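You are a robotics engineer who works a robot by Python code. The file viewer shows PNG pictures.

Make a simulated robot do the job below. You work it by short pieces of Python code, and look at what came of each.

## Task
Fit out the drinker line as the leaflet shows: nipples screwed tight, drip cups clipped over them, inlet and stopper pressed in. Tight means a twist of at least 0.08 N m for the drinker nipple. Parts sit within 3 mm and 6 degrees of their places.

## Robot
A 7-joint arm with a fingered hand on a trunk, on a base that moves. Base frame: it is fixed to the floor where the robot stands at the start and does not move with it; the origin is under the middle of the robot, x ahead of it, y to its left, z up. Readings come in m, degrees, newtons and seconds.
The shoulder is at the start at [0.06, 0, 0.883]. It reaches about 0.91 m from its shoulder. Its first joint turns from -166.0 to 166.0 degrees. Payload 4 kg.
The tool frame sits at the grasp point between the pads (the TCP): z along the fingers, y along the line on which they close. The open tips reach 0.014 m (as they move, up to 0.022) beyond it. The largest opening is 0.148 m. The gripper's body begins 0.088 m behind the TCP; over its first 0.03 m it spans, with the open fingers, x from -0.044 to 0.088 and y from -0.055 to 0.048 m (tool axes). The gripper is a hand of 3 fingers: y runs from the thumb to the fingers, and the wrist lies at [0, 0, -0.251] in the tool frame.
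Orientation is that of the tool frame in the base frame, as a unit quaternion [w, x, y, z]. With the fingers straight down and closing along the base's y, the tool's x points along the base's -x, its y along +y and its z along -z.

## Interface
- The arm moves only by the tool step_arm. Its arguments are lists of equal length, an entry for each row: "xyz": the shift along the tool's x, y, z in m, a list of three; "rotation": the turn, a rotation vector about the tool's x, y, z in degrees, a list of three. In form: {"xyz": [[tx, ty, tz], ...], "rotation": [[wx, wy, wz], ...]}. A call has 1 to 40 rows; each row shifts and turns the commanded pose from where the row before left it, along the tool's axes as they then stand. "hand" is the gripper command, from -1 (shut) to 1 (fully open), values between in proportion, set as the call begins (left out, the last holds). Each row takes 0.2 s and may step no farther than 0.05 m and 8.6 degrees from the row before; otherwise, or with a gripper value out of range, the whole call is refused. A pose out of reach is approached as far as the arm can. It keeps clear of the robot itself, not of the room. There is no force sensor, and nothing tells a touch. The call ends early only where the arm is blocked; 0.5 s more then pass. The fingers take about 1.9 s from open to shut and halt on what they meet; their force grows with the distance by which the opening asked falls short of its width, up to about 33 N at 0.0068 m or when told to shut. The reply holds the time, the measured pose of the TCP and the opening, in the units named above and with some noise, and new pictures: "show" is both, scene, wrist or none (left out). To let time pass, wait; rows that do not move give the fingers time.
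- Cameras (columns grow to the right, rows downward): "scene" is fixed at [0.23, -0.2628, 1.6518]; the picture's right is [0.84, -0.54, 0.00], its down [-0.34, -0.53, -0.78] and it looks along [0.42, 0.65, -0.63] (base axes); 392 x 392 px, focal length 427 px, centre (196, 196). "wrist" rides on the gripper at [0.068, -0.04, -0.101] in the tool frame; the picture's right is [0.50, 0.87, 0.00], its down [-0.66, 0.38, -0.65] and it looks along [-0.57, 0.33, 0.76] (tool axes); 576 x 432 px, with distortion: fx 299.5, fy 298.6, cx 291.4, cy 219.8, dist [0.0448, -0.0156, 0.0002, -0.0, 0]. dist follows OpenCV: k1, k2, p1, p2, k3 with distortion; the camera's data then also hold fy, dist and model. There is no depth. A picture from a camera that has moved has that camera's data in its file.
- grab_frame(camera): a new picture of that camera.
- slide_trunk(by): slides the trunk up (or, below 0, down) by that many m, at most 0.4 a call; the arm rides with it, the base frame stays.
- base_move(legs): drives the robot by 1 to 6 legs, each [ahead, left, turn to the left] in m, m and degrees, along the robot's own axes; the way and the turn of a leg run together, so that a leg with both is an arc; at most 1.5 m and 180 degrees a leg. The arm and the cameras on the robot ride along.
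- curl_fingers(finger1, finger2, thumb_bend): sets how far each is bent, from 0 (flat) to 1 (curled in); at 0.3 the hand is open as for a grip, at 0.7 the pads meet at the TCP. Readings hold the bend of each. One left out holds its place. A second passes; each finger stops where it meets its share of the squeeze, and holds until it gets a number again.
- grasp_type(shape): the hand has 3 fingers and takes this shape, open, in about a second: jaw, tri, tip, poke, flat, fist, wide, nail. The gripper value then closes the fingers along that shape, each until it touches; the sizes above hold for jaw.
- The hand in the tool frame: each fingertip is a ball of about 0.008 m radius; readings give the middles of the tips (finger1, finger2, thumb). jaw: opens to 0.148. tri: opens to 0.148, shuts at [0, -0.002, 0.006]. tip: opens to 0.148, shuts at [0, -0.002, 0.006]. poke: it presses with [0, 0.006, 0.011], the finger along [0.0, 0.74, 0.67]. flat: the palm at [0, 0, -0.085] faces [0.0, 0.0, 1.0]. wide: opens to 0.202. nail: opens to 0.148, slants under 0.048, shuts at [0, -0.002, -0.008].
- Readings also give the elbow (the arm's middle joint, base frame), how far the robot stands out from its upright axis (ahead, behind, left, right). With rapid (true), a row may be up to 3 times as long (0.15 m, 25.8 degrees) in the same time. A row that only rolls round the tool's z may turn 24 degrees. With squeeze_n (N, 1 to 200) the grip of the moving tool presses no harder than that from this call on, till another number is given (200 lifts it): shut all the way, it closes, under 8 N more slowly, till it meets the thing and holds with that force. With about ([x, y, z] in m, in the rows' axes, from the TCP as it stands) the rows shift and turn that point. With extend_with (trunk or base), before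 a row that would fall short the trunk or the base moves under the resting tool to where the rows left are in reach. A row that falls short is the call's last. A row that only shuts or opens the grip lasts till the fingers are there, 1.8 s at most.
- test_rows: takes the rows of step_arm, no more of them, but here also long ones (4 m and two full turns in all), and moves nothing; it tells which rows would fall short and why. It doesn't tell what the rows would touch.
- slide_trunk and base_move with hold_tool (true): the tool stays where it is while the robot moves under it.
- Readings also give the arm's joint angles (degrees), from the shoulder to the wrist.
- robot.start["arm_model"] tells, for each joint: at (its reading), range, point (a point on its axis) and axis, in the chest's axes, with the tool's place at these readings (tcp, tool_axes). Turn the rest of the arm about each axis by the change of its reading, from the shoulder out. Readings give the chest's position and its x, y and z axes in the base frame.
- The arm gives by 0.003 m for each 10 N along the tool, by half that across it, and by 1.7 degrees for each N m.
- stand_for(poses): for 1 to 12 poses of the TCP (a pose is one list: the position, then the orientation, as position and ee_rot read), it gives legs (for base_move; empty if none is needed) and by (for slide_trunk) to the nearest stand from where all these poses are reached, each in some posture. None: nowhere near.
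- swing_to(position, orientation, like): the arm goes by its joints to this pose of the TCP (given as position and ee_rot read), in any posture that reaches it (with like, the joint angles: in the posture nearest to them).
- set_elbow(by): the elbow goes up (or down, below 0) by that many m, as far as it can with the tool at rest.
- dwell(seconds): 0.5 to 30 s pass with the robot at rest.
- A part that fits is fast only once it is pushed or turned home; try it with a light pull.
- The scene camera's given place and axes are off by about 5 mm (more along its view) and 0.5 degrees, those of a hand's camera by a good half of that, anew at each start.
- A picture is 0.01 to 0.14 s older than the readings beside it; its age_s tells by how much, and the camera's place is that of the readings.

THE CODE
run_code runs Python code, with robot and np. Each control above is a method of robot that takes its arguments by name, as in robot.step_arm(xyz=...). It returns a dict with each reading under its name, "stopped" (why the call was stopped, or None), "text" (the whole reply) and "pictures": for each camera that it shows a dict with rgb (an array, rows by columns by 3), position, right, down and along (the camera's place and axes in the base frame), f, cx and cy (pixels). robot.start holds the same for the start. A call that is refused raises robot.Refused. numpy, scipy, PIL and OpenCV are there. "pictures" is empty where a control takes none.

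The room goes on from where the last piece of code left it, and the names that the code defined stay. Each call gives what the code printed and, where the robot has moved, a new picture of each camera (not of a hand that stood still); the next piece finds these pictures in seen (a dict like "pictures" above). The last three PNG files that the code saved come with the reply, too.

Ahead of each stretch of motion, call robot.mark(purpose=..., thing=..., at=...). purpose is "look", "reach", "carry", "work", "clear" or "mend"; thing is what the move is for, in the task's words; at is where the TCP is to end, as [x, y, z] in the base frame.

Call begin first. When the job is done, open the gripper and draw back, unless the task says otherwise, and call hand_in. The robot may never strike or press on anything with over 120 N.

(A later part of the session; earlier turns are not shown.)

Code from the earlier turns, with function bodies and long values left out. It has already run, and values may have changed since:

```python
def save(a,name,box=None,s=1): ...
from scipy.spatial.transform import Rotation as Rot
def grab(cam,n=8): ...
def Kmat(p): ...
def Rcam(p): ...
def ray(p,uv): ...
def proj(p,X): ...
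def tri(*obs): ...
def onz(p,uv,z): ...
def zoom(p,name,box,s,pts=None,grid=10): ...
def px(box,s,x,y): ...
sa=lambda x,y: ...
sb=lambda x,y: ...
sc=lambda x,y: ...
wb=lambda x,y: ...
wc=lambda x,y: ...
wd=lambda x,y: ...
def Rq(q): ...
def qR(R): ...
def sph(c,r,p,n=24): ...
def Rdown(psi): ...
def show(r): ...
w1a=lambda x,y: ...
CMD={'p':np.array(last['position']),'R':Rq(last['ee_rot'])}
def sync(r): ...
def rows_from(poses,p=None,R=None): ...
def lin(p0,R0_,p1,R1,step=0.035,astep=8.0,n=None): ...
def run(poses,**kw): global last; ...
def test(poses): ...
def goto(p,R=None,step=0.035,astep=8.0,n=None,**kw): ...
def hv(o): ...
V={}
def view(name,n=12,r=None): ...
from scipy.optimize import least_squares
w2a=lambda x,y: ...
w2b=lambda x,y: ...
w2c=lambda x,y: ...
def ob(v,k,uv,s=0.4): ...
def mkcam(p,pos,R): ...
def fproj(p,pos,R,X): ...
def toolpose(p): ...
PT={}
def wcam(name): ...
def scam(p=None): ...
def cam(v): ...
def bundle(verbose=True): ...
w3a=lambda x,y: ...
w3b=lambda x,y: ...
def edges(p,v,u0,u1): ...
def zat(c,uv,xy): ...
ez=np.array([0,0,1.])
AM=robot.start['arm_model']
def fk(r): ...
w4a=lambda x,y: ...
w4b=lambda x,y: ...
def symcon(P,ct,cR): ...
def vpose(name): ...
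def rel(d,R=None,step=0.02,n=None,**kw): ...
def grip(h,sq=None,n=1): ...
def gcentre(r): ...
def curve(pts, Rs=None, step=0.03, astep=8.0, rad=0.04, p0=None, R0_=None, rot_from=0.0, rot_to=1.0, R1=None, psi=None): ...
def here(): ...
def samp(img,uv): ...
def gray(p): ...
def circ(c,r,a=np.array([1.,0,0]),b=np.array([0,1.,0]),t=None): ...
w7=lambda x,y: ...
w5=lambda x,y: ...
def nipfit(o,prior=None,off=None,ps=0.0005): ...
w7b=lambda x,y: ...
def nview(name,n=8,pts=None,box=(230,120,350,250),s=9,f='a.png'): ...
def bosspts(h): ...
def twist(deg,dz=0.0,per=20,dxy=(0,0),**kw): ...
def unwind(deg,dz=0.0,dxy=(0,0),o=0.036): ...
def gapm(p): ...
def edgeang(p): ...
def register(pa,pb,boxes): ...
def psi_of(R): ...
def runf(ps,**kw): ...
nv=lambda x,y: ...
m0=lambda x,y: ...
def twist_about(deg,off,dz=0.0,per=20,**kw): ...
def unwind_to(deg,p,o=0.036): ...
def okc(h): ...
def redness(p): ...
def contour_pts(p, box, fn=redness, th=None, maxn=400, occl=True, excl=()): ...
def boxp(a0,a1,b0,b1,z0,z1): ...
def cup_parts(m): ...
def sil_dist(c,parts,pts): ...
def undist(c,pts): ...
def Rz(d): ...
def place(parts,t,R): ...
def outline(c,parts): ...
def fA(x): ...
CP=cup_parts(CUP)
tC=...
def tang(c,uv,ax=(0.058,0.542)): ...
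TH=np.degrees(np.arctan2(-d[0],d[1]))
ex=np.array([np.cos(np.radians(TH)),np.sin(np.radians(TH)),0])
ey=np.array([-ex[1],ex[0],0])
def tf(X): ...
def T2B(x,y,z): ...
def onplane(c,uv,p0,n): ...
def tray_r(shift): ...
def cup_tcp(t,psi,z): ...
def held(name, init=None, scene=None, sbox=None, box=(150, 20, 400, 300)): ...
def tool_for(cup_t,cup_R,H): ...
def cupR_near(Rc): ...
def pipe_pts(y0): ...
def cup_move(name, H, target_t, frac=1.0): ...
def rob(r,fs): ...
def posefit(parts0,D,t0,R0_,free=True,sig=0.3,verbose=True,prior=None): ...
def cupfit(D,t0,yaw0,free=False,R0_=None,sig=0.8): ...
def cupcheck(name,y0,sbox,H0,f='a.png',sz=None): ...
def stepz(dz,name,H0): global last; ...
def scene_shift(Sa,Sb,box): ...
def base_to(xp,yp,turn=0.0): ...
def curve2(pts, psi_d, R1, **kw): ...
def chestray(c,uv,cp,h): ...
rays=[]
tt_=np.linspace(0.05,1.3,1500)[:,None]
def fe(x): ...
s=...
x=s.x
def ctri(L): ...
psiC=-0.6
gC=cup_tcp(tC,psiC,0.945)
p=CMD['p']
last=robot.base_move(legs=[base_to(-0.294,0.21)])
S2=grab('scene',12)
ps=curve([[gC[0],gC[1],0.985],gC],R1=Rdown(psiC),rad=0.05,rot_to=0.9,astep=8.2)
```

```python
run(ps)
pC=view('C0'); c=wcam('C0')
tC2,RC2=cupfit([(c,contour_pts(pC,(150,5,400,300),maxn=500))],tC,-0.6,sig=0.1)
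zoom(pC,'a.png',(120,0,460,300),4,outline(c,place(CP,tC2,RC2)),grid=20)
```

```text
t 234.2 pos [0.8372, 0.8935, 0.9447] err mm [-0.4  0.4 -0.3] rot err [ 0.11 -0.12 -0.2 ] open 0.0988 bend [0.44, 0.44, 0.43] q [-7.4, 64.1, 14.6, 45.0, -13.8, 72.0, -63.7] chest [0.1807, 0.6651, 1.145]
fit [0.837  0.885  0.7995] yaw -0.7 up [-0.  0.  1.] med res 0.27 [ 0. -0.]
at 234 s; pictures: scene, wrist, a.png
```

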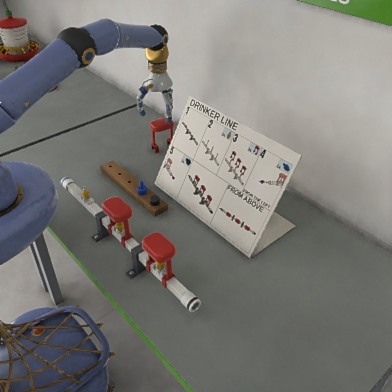

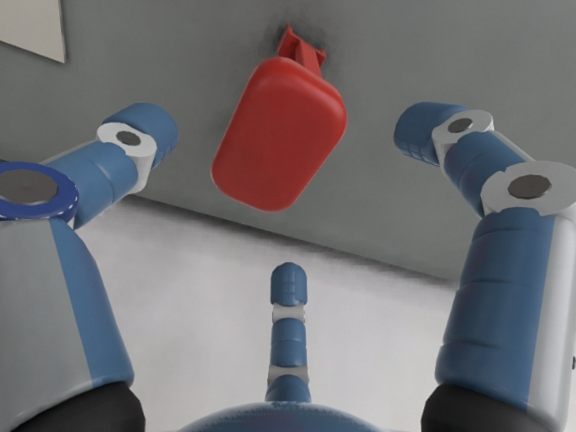

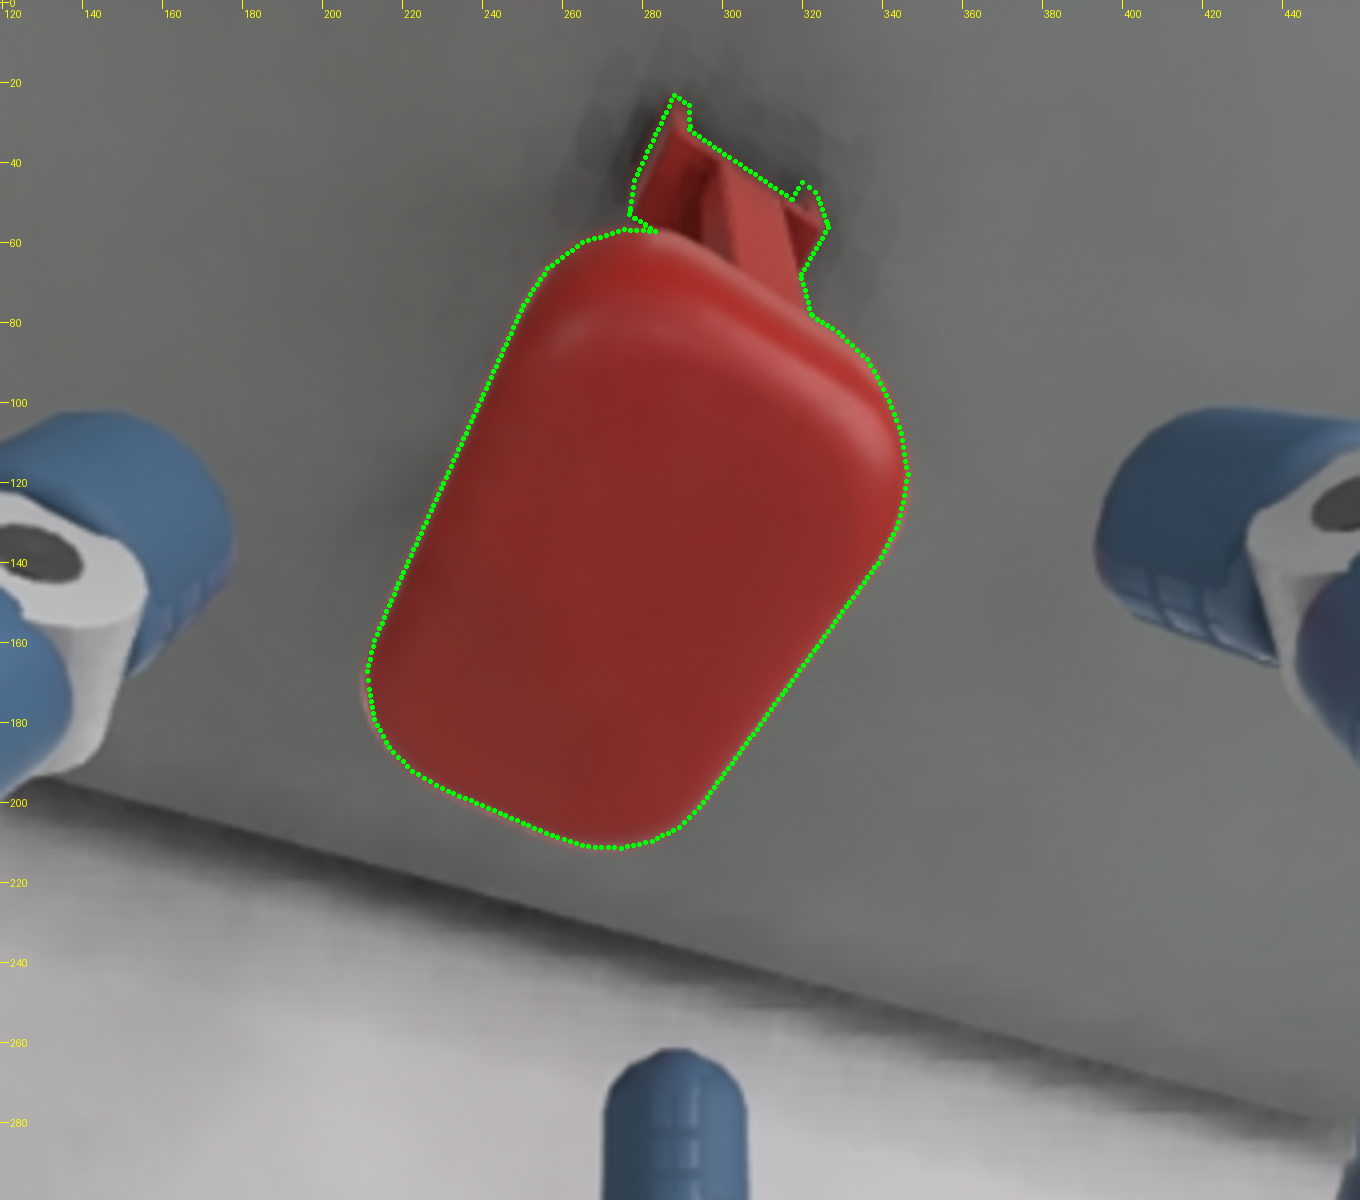

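```python
psiC=-0.7; g=cup_tcp(tC2,psiC,0.9008)
goto(g,Rdown(psiC),step=0.012)
view('C1',6); t,R=toolpose(V['C1']); print(t-g)
assert np.linalg.norm(t-g)<0.003
grip(-1,30)
view('C2',8); H,Wp=held('C2')
AX=np.array([np.array(a)/np.linalg.norm(a) for a in AM['axis']]); PP=np.array(AM['point']); Q0=np.array(AM['at']); RG=np.array(AM['range'])
def fkq(q):
    R=np.eye(3);t=np.zeros(3);pts=[]
    for a,p,d in zip(AX,PP,np.radians(q-Q0)):
        pts.append(R@p+t); Ri=Rot.from_rotvec(a*d).as_matrix(); t=t+R@(p-Ri@p); R=R@Ri
    return R@np.array(AM['tcp'])+t,R@np.array(AM['tool_axes']).T,pts
def iks(pw,Rw,xp,yp,zc=1.145,h=None,n=25,seed=0):
    h=TH if h is None else h; C=Rz(h); cp=T2B(xp,yp,zc); pl=C.T@(pw-cp); Rl=C.T@Rw; rng=np.random.default_rng(seed); out=[]
    for i in range(n):
        q0=rng.uniform(RG[:,0],RG[:,1])*0.8+0.1*RG.sum(1)
        def f(q):
            t,R,_=fkq(q); return np.r_[(t-pl)*1000,Rot.from_matrix(R@Rl.T).as_rotvec()*300,((q-RG.mean(1))/(np.ptp(RG,axis=1)/2))**4*0.3]
        s=least_squares(f,q0,bounds=(RG[:,0],RG[:,1]),max_nfev=60)
        if np.abs(s.fun[:6]).max()<0.5:
            m=np.min(np.minimum(s.x-RG[:,0],RG[:,1]-s.x)); out.append((m,s.x,tf(cp+C@fkq(s.x)[2][3])))
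    out.sort(key=lambda o:-o[0]); res=[]
    for o in out:
        if all(np.abs(o[1]-r[1]).max()>25 for r in res): res.append(o)
    return res
RinL=np.array([-ex,-ez,-ey]).T; RinR=np.array([ex,-ez,ey]).T
for xp,yp in[(-0.40,0.22),(-0.42,0.30),(-0.43,0.38)]:
    print(xp,yp)
    for m,q,e in iks(T2B(0,0.35,0.859),RinL,xp,yp,n=10): print('  ',round(m),np.round(q),e)
```

```text
t 235.6 pos [0.8371, 0.8926, 0.9008] err mm [-0.  -0.2  0. ] rot err [-0.   -0.11 -0.1 ] open 0.0988 bend [0.44, 0.44, 0.43] q [-7.4, 67.3, 14.1, 46.5, -14.1, 67.4, -63.4] chest [0.1807, 0.6651, 1.145]
[-0.0003  0.      0.0005]
t 237.5 pos [0.8375, 0.8926, 0.9007] err mm [ 0.4 -0.2 -0.1] rot err [-0.   -0.11 -0.1 ] open 0.0681 bend [0.54, 0.52, 0.5] q [-7.4, 67.4, 14.1, 46.3, -14.1, 67.5, -63.4] chest [0.1807, 0.6651, 1.145]
[[0.0316, 0.0204, 0.0074], [-0.0362, 0.0207, 0.0059], [-0.0005, -0.045, 0.0062]]
fit [0.8374 0.8833 0.8006] yaw 179.2 up [-0.0057 -0.0396  0.9992] med res 0.28 [ 0. -0.]
 in tool mm [ -0.3  -9.7 100.6] rot [-2.2 -0.2  0. ]
-0.4 0.22
   19 [-73.  95. -42.  69.  -9.  96. -43.] [-0.2216  0.5317  1.0873]
   13 [-58.  87. -16.  69. -32. 102. -26.] [-0.1539  0.5022  1.1284]
-0.42 0.3
   25 [-69.  93. -41.  81. -14.  83. -40.] [-0.2176  0.6039  1.101 ]
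   22 [-51.  83. -15.  81. -39.  93. -21.] [-0.139   0.5564  1.15  ]
-0.43 0.38
   31 [-45.  81. -17.  90. -46.  84. -17.] [-0.1222  0.6101  1.1605]
   18 [-72. 100. -51.  90.  -4.  69. -49.] [-0.2392  0.6815  1.0644]
at 237 s; pictures: scene, wrist
```

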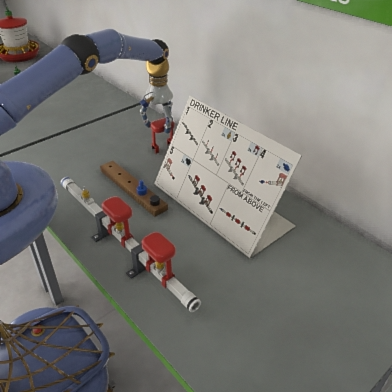

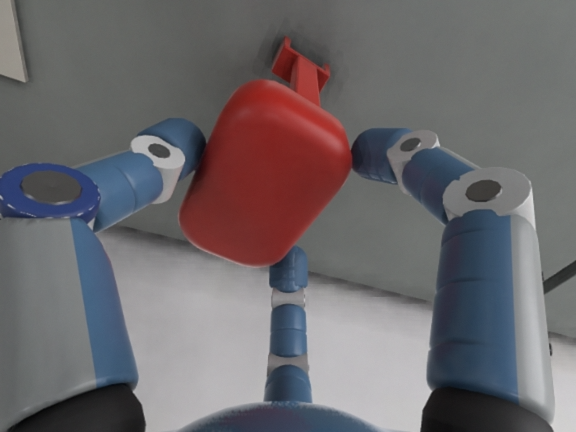

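```python
yL=tf(PT['hL'])[1]
HB=(np.array([0.0,-0.0075,0.0985]),Rot.from_rotvec([-5.5,0,0],degrees=True).as_matrix()@np.diag([1.,-1,-1]))
robot.mark(purpose='carry',thing='drip cup',at=T2B(0.015,yL,0.946).tolist())
here(); p=CMD['p']
run(curve([[p[0]-0.003,p[1],0.99],p-ex*0.09-ey*0.02+[0,0,0.115]],rad=0.045,rot_from=0.3,R1=Rdown(-28),step=0.028))
last=robot.base_move(legs=[base_to(-0.41,0.225)]); show(last); sync(last)
print(tf([*last['robot x, y, heading'][:2],0]),tf(last['position']),last['fingertips'])
view('C3',8); H,Wp=held('C3',HB)
RcT=cupR_near(Rdown(-81.5)@H[1]); pt_,Rt_=tool_for(np.array([PT['hL'][0],PT['hL'][1],0.881]),RcT,H); print(psi_of(Rt_))
ps=curve([pt_+ex*0.06+[0,0,0.045],pt_+[0,0,0.04],pt_],rad=[0.03,0.02],rot_from=0.0,rot_to=0.7,R1=Rt_,step=0.026)
test(ps); print(np.round([tf(q+Q@H[0]) for q,Q in ps],3))
```

```text
t 239.6 pos [0.7509, 0.8598, 1.019] err mm [-0.5  0.2  3.3] rot err [ 0.17 -0.28  0.09] open 0.0562 bend [0.7, 0.67, 0.49] q [-5.9, 38.9, 10.7, 79.0, -7.4, 62.5, -36.9] chest [0.1808, 0.6652, 1.145]
{'stopped': None, 'clock': 241.2, 'position': [0.6379, 0.862, 1.0193], 'ee_rot': [0.0, 0.244, 0.97, 0.002], 'opening': 0.0555, 'bend': [0.7, 0.67, 0.49], 'joint angles': [-5.9, 39.0, 10.7, 78.8, -7.4, 62.7, -37.0], 'elbow': [0.3587, 0.7336, 1.3867], 'robot x, y, heading': [0.0687, 0.6693, 7.5], 'stands out': [0.655, 0.342, 0.339, 0.312], 'trunk travel left (down, up)': [-0.581, 0.009]}
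[-0.4033  0.2234  0.    ] [0.188  0.3302 1.0193] [[0.0071, 0.0148, 0.0003], [-0.0125, 0.0131, 0.001], [-0.0001, -0.0475, 0.0062]]
fit [0.6336 0.8535 0.9204] yaw 149.3 up [-0.0268 -0.0858  0.9959] med res 0.45 [ 0. -0.]
 in tool mm [-0.1 -9.3 98.6] rot [-4.8  1.1  2.6]
-78.87236260538752
every row is in reach
fingertips at the last pose, as now bent (base frame): [[0.504, 0.689, 0.977], [0.507, 0.67, 0.976], [0.446, 0.67, 0.976]]
[[ 0.175  0.314  0.921]
 [ 0.164  0.299  0.921]
 [ 0.148  0.279  0.922]
 [ 0.132  0.259  0.923]
 [ 0.116  0.239  0.923]
 [ 0.1    0.22   0.924]
 [ 0.085  0.2    0.925]
 [ 0.068  0.182  0.925]
 [ 0.045  0.172  0.925]
 [ 0.021  0.17   0.923]
 [ 0.001  0.17   0.91 ]
 [-0.     0.17   0.892]
 [-0.     0.17   0.881]]
at 241 s; pictures: scene, wrist
```

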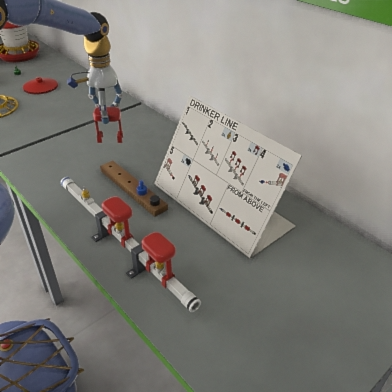

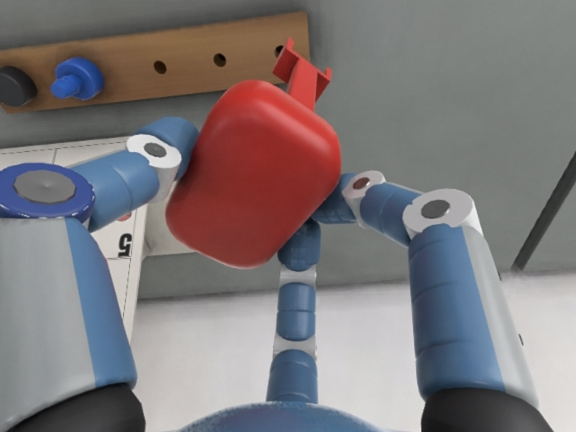

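```python
robot.mark(purpose='carry',thing='drip cup',at=[float(v) for v in ps[-1][0]])
run(ps)
sbox=(62,140,100,215)
H,Wp=cupcheck('C4',yL,sbox,H)
```

```text
t 244.1 pos [0.4905, 0.6787, 0.9782] err mm [-1.9 -2.2 -0.3] rot err [-0.12 -0.11  0.13] open 0.0553 bend [0.69, 0.67, 0.49] q [2.6, 19.3, -3.2, 120.3, -1.1, 44.9, -8.7] chest [0.0681, 0.6675, 1.1463]
[[0.007, 0.0141, 0.0005], [-0.0125, 0.0131, 0.001], [-0.0001, -0.0475, 0.0062]]
fit [0.4735 0.6719 0.8812] yaw 98.6 up [0.0001 0.0176 0.9998] med res 0.51 [ 0.   0.  -0.2 -0. ]
 in tool mm [-1.7 -9.9 98.8] rot [-4.5  0.1  2.6]
cup [-0.0026 -0.0036  0.8812] clips [array([-0.0025, -0.0346,  0.8818]), array([-0.0027,  0.0274,  0.8807])] seat 0.8473398887410428
at 244 s; pictures: scene, wrist, a.png, b.png
```

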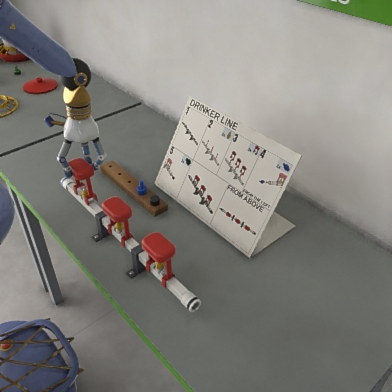

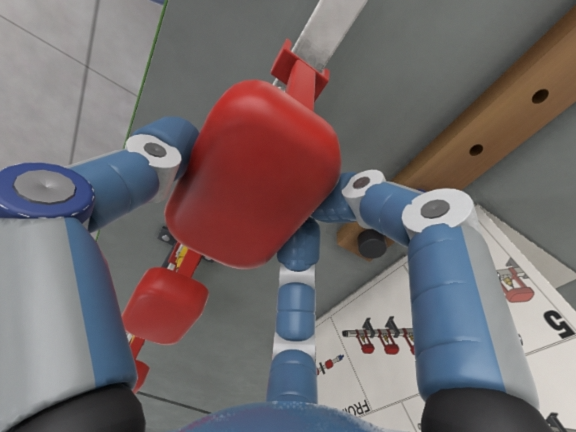

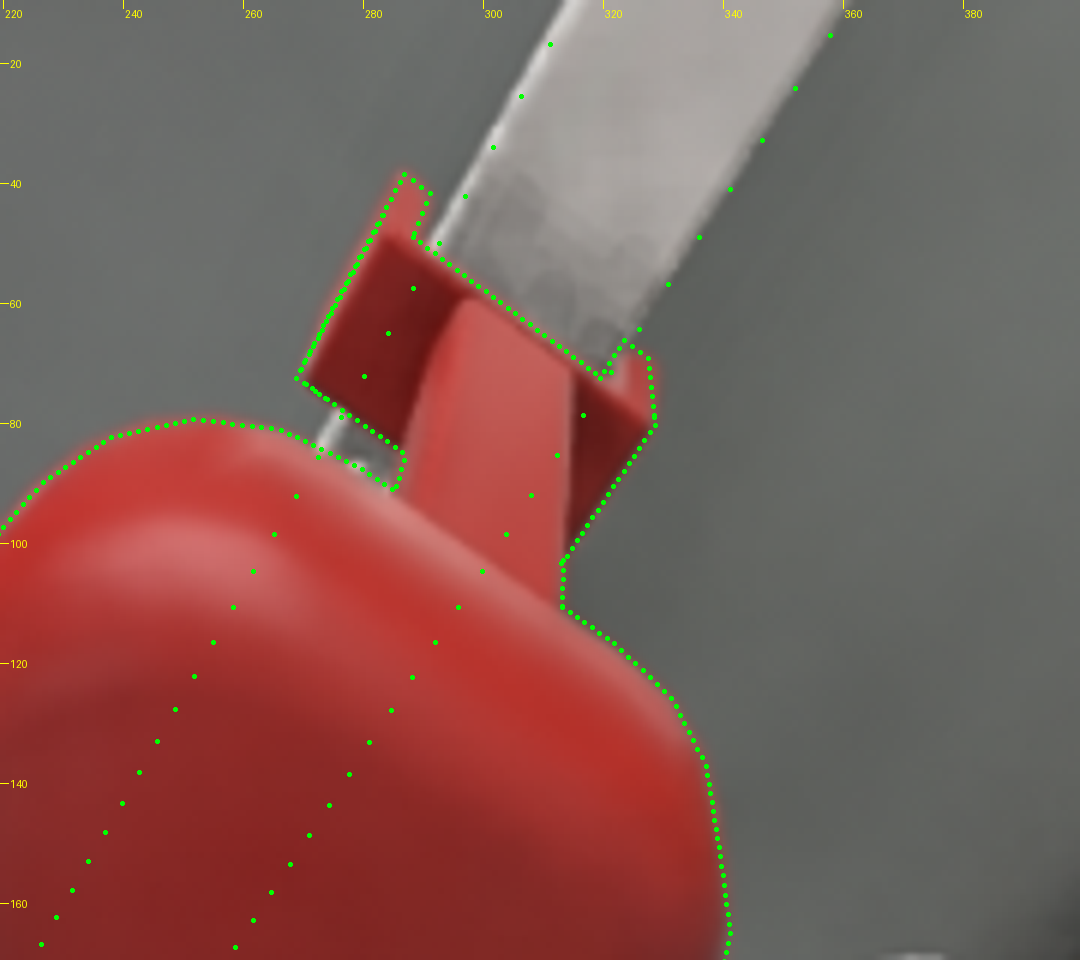

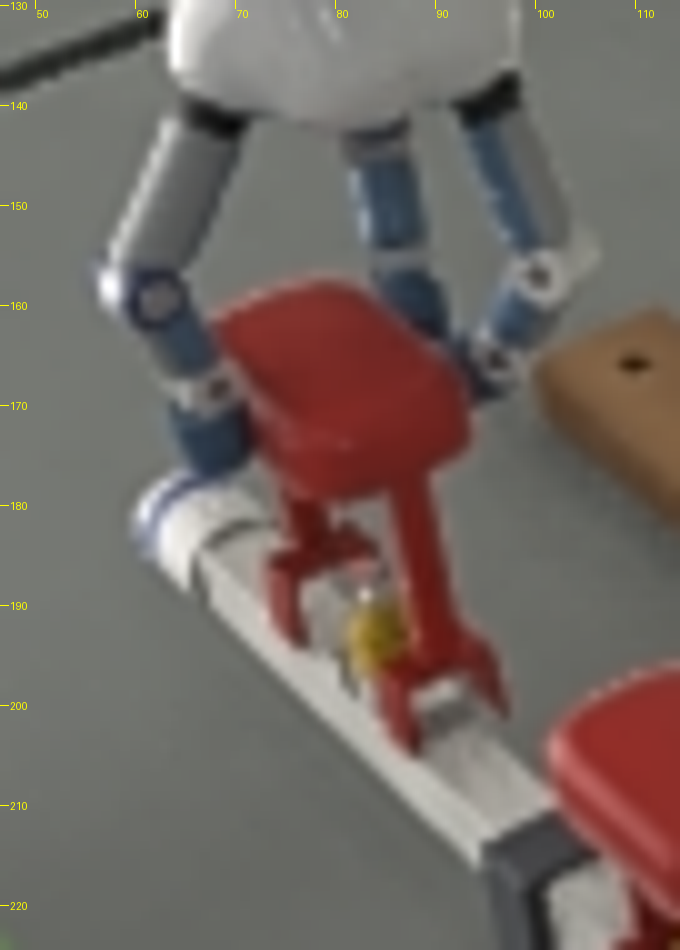

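```python
tgt=np.array([PT['hL'][0],PT['hL'][1],0.874])-0.0007*ex
pn,Rn_=cup_move('C4',H,tgt)
print(pn-CMD['p'])
robot.mark(purpose='carry',thing='drip cup',at=[float(v) for v in pn])
goto(pn,Rn_,n=3)
H,Wp=cupcheck('C5',yL,sbox,H)
```

```text
[ 0.0013  0.0021 -0.0071]
t 245.0 pos [0.494, 0.6803, 0.9709] err mm [ 0.3 -2.8 -0.4] rot err [-0.15 -0.17  0.22] open 0.0553 bend [0.69, 0.67, 0.49] q [3.5, 20.6, -2.7, 120.0, 0.2, 43.8, -10.1] chest [0.068, 0.6674, 1.1463]
[[0.0071, 0.014, 0.0013], [-0.0125, 0.0131, 0.001], [-0.0001, -0.0475, 0.0062]]
fit [0.4769 0.675  0.8736] yaw 98.6 up [0.     0.0003 1.    ] med res 0.55 [ 0.   0.  -0.1 -0. ]
 in tool mm [ -1.7 -10.   98.8] rot [-4.4  0.2  2.6]
cup [ 0.0012 -0.0011  0.8736] clips [array([ 0.0013, -0.0321,  0.8736]), array([0.0011, 0.0299, 0.8736])] seat 0.8473398887410428
at 245 s; pictures: scene, wrist, a.png, b.png
```

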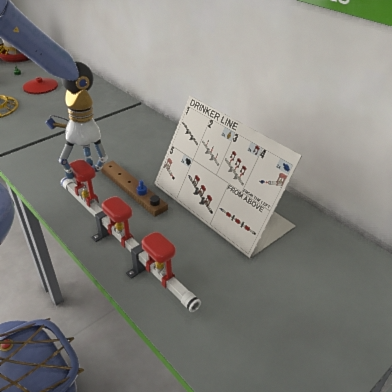

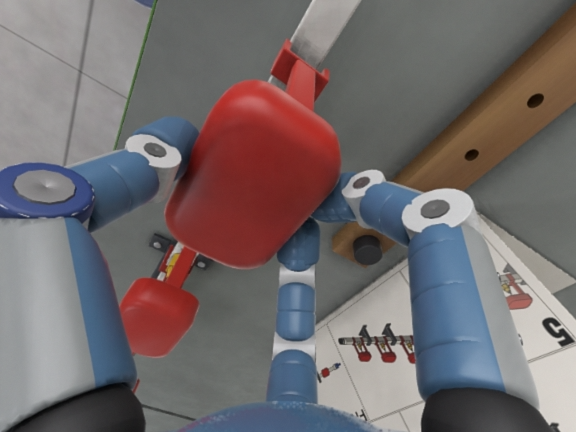

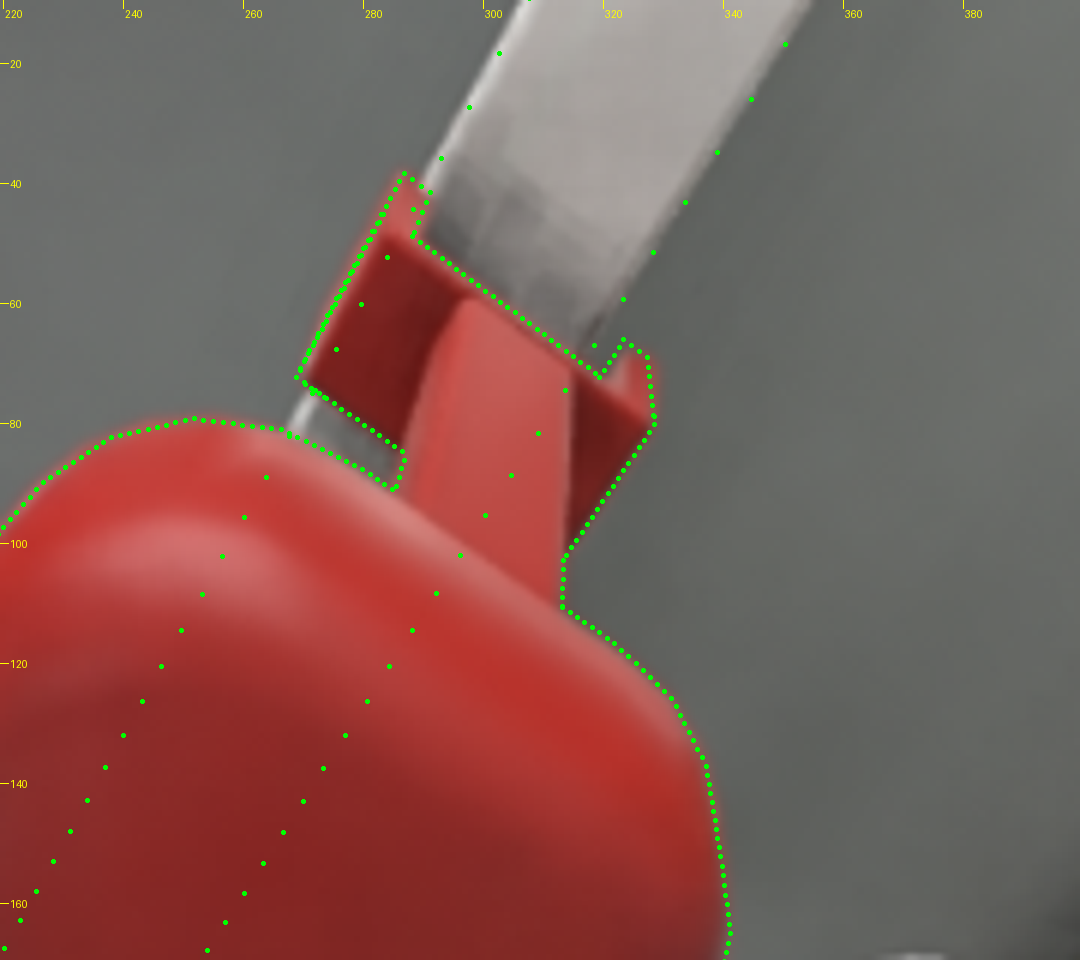

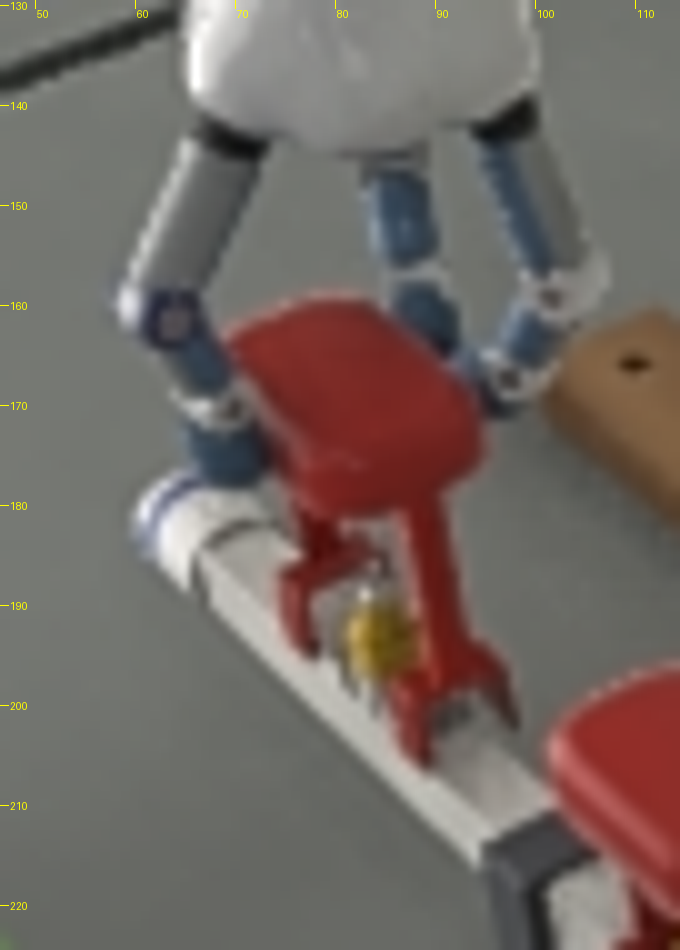

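```python
p0=CMD['p'].copy(); d=-0.0019*ex+0.001*ey
robot.mark(purpose='carry',thing='drip cup',at=[float(v) for v in p0+d+[0,0,-0.0166]])
run([(p0+d+[0,0,z],CMD['R']) for z in(-0.001,-0.003,-0.007,-0.012,-0.0166)])
H,Wp=cupcheck('C6',yL,sbox,H)
```

```text
t 246.5 pos [0.4903, 0.6831, 0.9541] err mm [-1.4 -0.7 -0.6] rot err [ 0.03 -0.32  0.29] open 0.0553 bend [0.69, 0.67, 0.49] q [3.3, 22.4, -2.6, 121.2, 0.3, 40.7, -10.0] chest [0.068, 0.6675, 1.1463]
[[0.0071, 0.014, 0.0013], [-0.0129, 0.0123, 0.0014], [-0.0001, -0.0475, 0.0062]]
fit [0.4737 0.678  0.8565] yaw 98.6 up [-0.0022  0.0008  1.    ] med res 0.55 [ 0.   0.  -0.2 -0.1]
 in tool mm [-1.8 -9.9 98.8] rot [-4.5  0.   2.7]
cup [-0.0015  0.0024  0.8565] clips [array([-0.0014, -0.0286,  0.8565]), array([-0.0016,  0.0334,  0.8565])] seat 0.8473398887410428
at 246 s; pictures: scene, wrist, a.png, b.png
```

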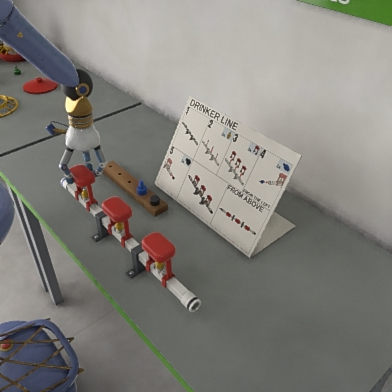

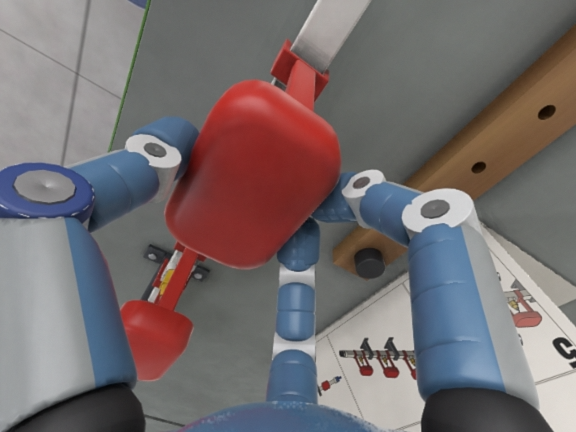

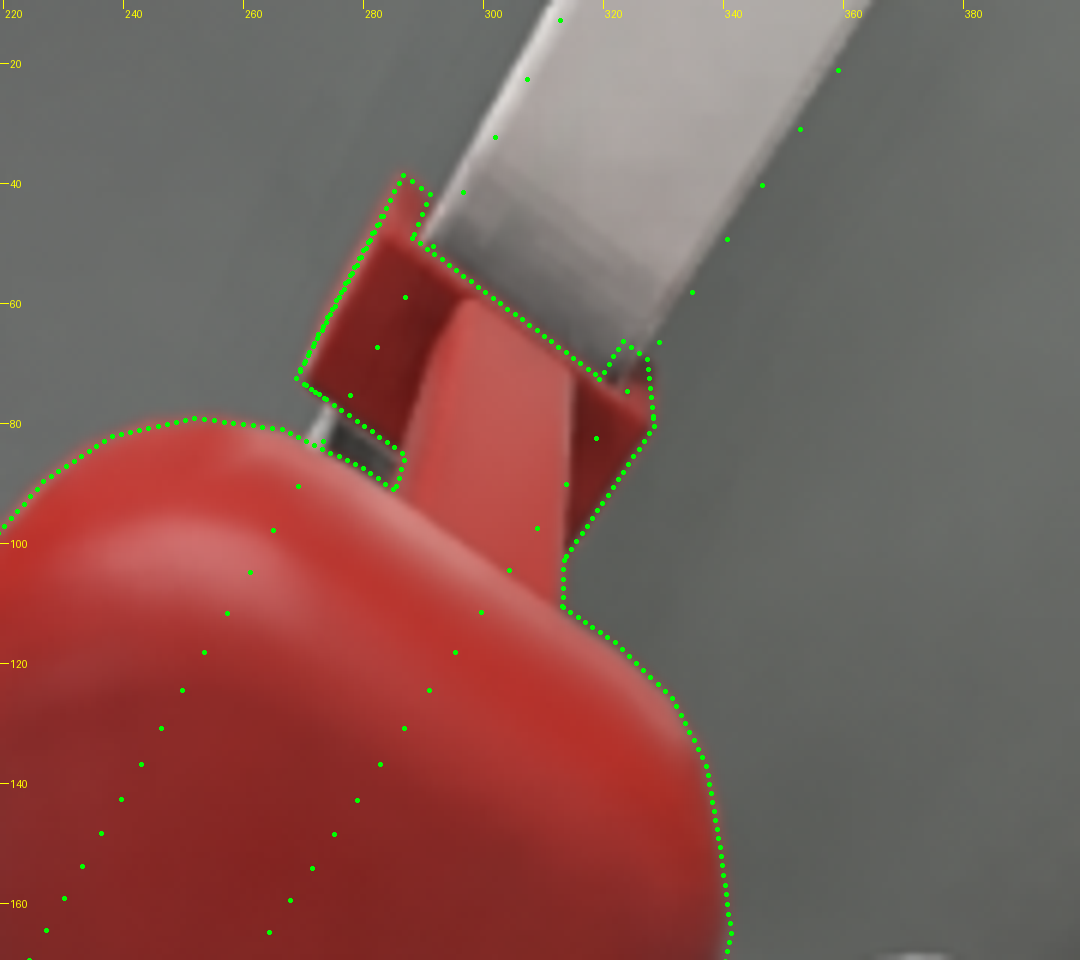

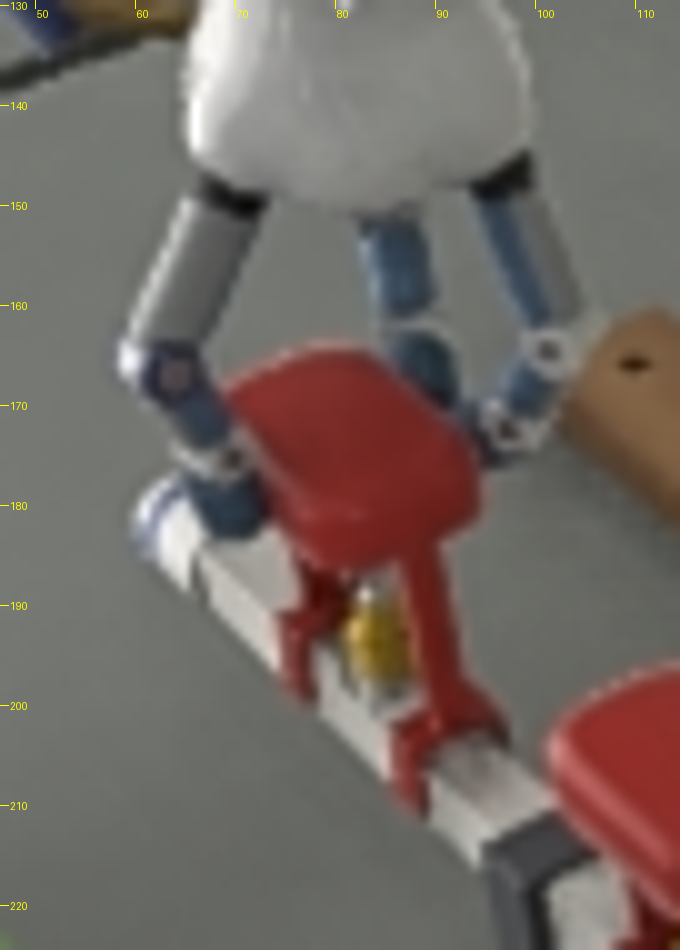

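```python
p0=CMD['p'].copy(); d=0.0004*ex-0.002*ey
robot.mark(purpose='carry',thing='drip cup',at=[float(v) for v in p0+d+[0,0,-0.003]])
run([(p0+d+[0,0,z],CMD['R']) for z in(-0.001,-0.003)])
H,Wp=cupcheck('C7',yL,sbox,H); print(tf(PT['hL']))
```

```text
t 247.4 pos [0.4925, 0.68, 0.9513] err mm [ 0.1 -1.8 -0.4] rot err [ 0.03 -0.32  0.22] open 0.0553 bend [0.69, 0.67, 0.49] q [3.6, 22.8, -2.6, 121.1, 0.3, 40.5, -10.3] chest [0.068, 0.6674, 1.1463]
[[0.0071, 0.014, 0.0013], [-0.0129, 0.0123, 0.0014], [-0.0001, -0.0475, 0.0062]]
fit [0.4753 0.6748 0.8544] yaw 98.7 up [-0.0008 -0.0012  1.    ] med res 0.52 [ 0.   0.  -0.1 -0.1]
 in tool mm [ -1.7 -10.   98.7] rot [-4.4  0.1  2.6]
cup [-0.0004 -0.001   0.8544] clips [array([-0.0003, -0.032 ,  0.8544]), array([-0.0005,  0.03  ,  0.8544])] seat 0.8473398887410428
[-0.      0.17    0.8801]
at 247 s; pictures: scene, wrist, a.png, b.png
```

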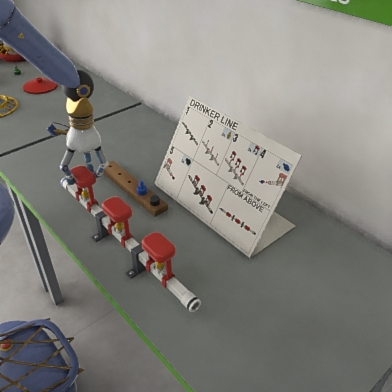

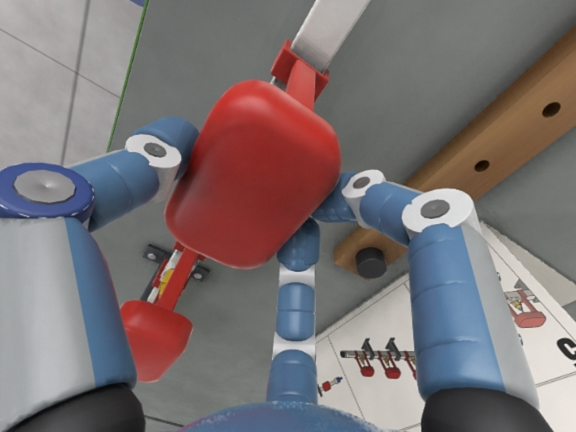

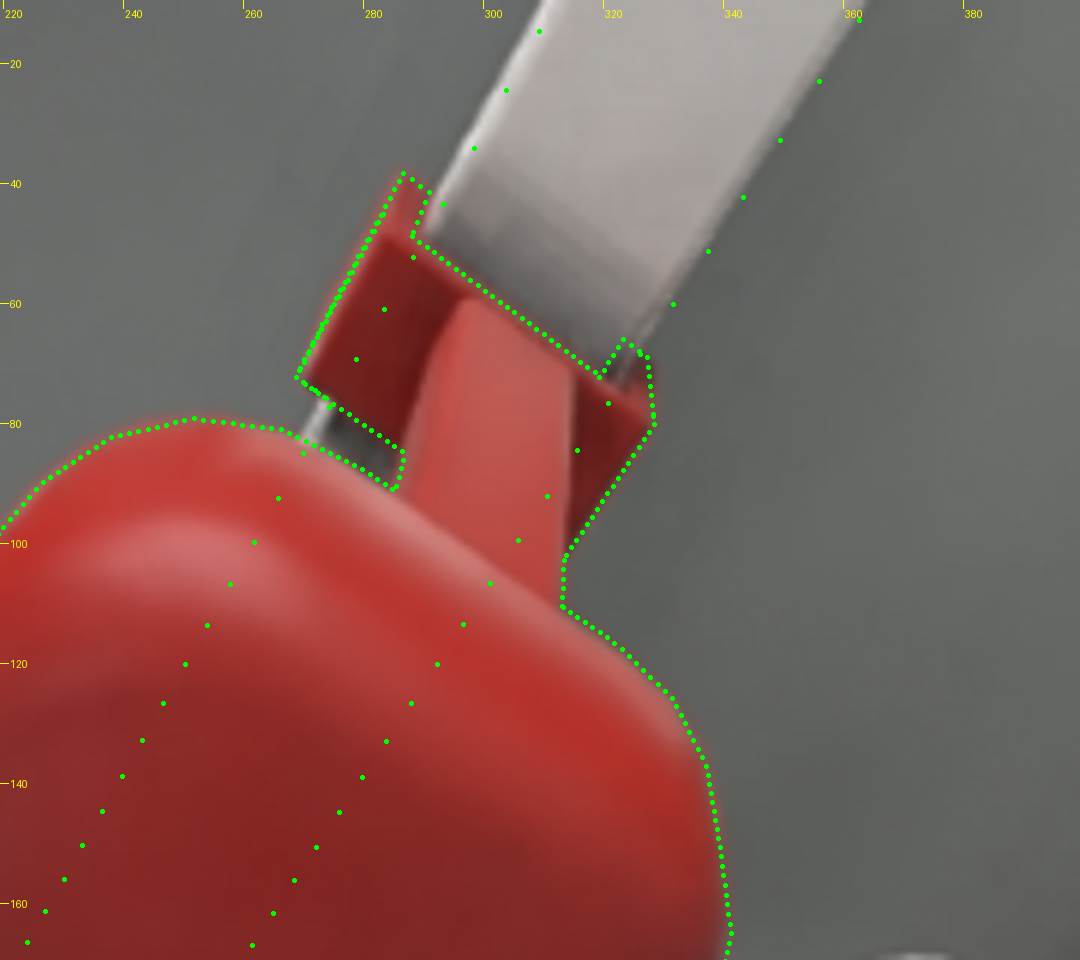

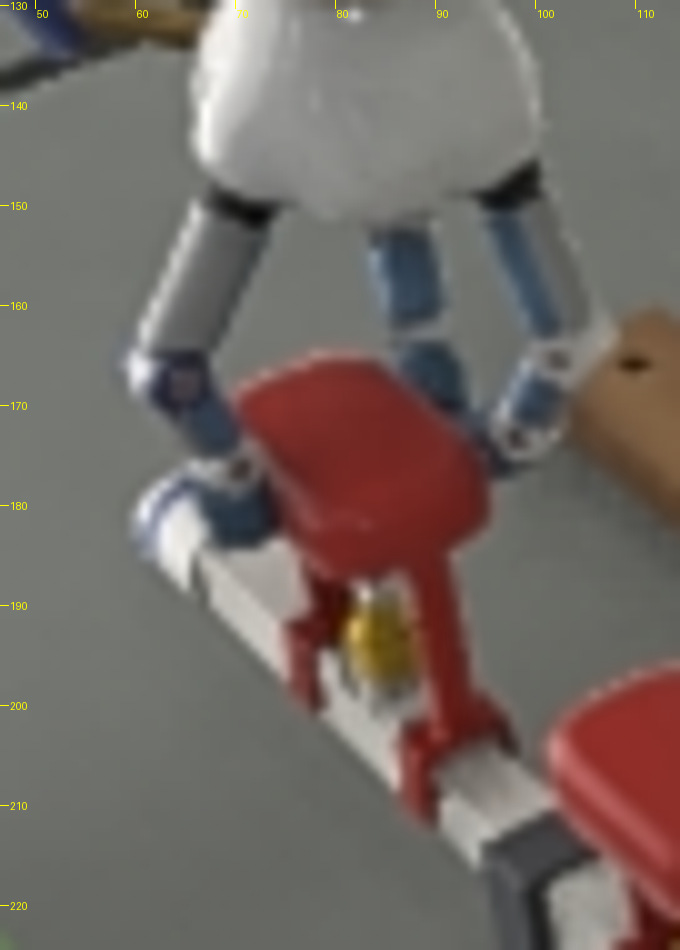

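```python
p0=CMD['p'].copy(); d=0.0003*ey
robot.mark(purpose='work',thing='drip cup',at=[float(v) for v in p0+d+[0,0,-0.0056]])
run([(p0+d+[0,0,z],CMD['R']) for z in(-0.002,-0.0045,-0.007,-0.0095,-0.012,-0.0136)])
H,Wp=cupcheck('C8',yL,sbox,H); Sa=grab('scene',10)
```

```text
t 249.1 pos [0.4906, 0.6809, 0.9429] err mm [-1.8 -1.2  4.8] rot err [-0.15  0.73  0.31] open 0.0565 bend [0.71, 0.69, 0.48] q [3.3, 24.6, -2.7, 120.4, 0.2, 40.4, -9.9] chest [0.066, 0.6672, 1.1449]
[[0.0048, 0.0133, -0.0014], [-0.0094, 0.0146, -0.0021], [0.0, -0.0474, 0.0055]]
fit [0.4742 0.6752 0.8488] yaw 98.6 up [0.0029 0.0073 1.    ] med res 0.53 [ 0.   0.  -0.2 -0. ]
 in tool mm [-2.5 -8.3 95.8] rot [-5.1 -0.3  2.6]
cup [-0.0014 -0.0005  0.8488] clips [array([-0.0013, -0.0315,  0.849 ]), array([-0.0015,  0.0305,  0.8486])] seat 0.8473398887410428
at 249 s; pictures: scene, wrist, a.png, b.png
```

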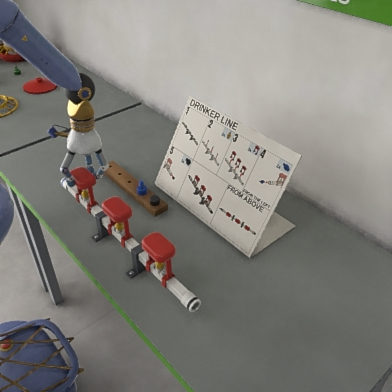

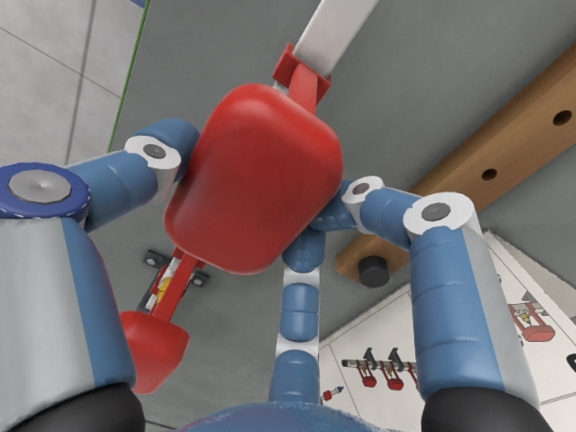

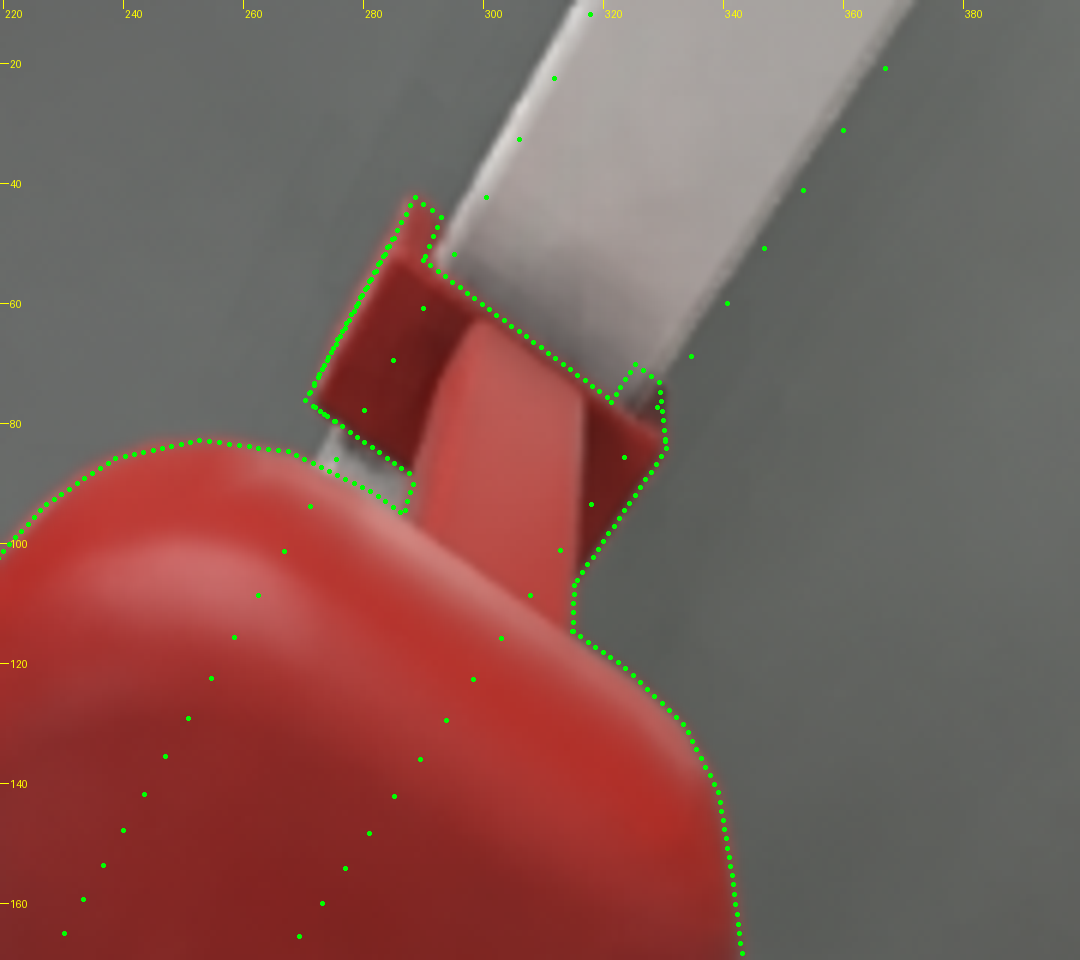

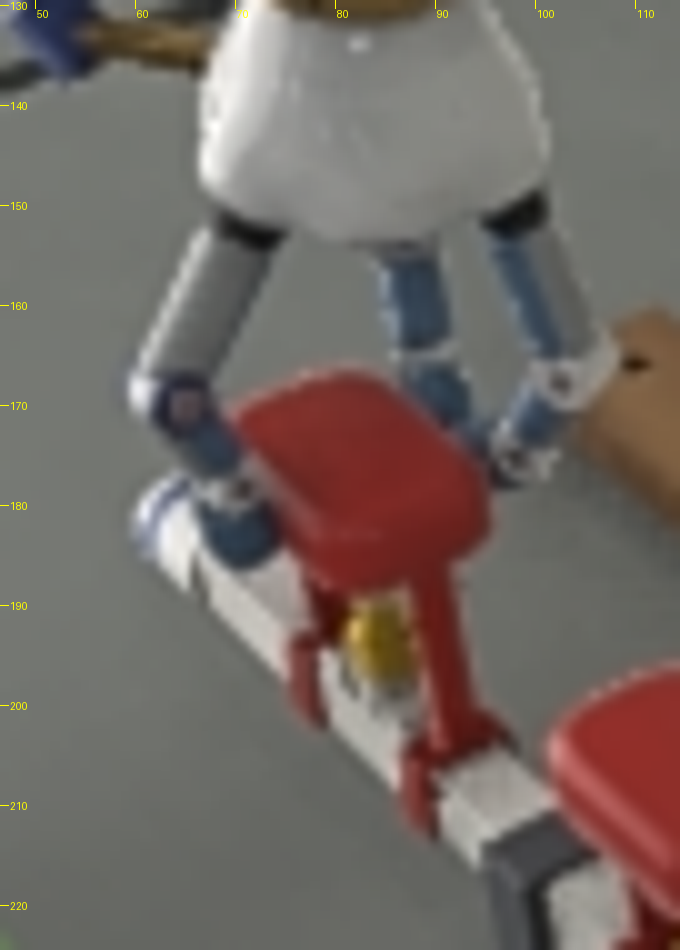

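```python
p0=CMD['p'].copy(); zN=0.9448
robot.mark(purpose='work',thing='drip cup',at=[float(p0[0]),float(p0[1]),zN+0.0022])
run([(np.array([p0[0],p0[1],z]),CMD['R']) for z in(0.941,0.944,0.946,zN+0.0022)])
H,Wp=cupcheck('C9',yL,sbox,H); Sb=grab('scene',10); print(scene_shift(Sa,Sb,(73,186,100,216)))
```

```text
t 250.0 pos [0.491, 0.6812, 0.9459] err mm [-1.4 -0.9 -1.1] rot err [-0.14  0.56  0.22] open 0.0557 bend [0.71, 0.69, 0.48] q [3.5, 24.1, -2.6, 120.7, 0.3, 40.4, -10.1] chest [0.0667, 0.6682, 1.1452]
[[0.0047, 0.0148, -0.0021], [-0.0084, 0.0155, -0.0012], [0.0002, -0.0461, 0.0046]]
fit [0.4745 0.6754 0.8502] yaw 98.7 up [0.0027 0.0074 1.    ] med res 0.54 [ 0.   0.  -0.2 -0.1]
 in tool mm [-2.4 -7.8 96.9] rot [-5.  -0.3  2.5]
cup [-0.0011 -0.0003  0.8502] clips [array([-0.001 , -0.0313,  0.8504]), array([-0.0012,  0.0307,  0.85  ])] seat 0.8473398887410428
[-0.0103 -0.0059]
at 250 s; pictures: scene, wrist, a.png, b.png
```

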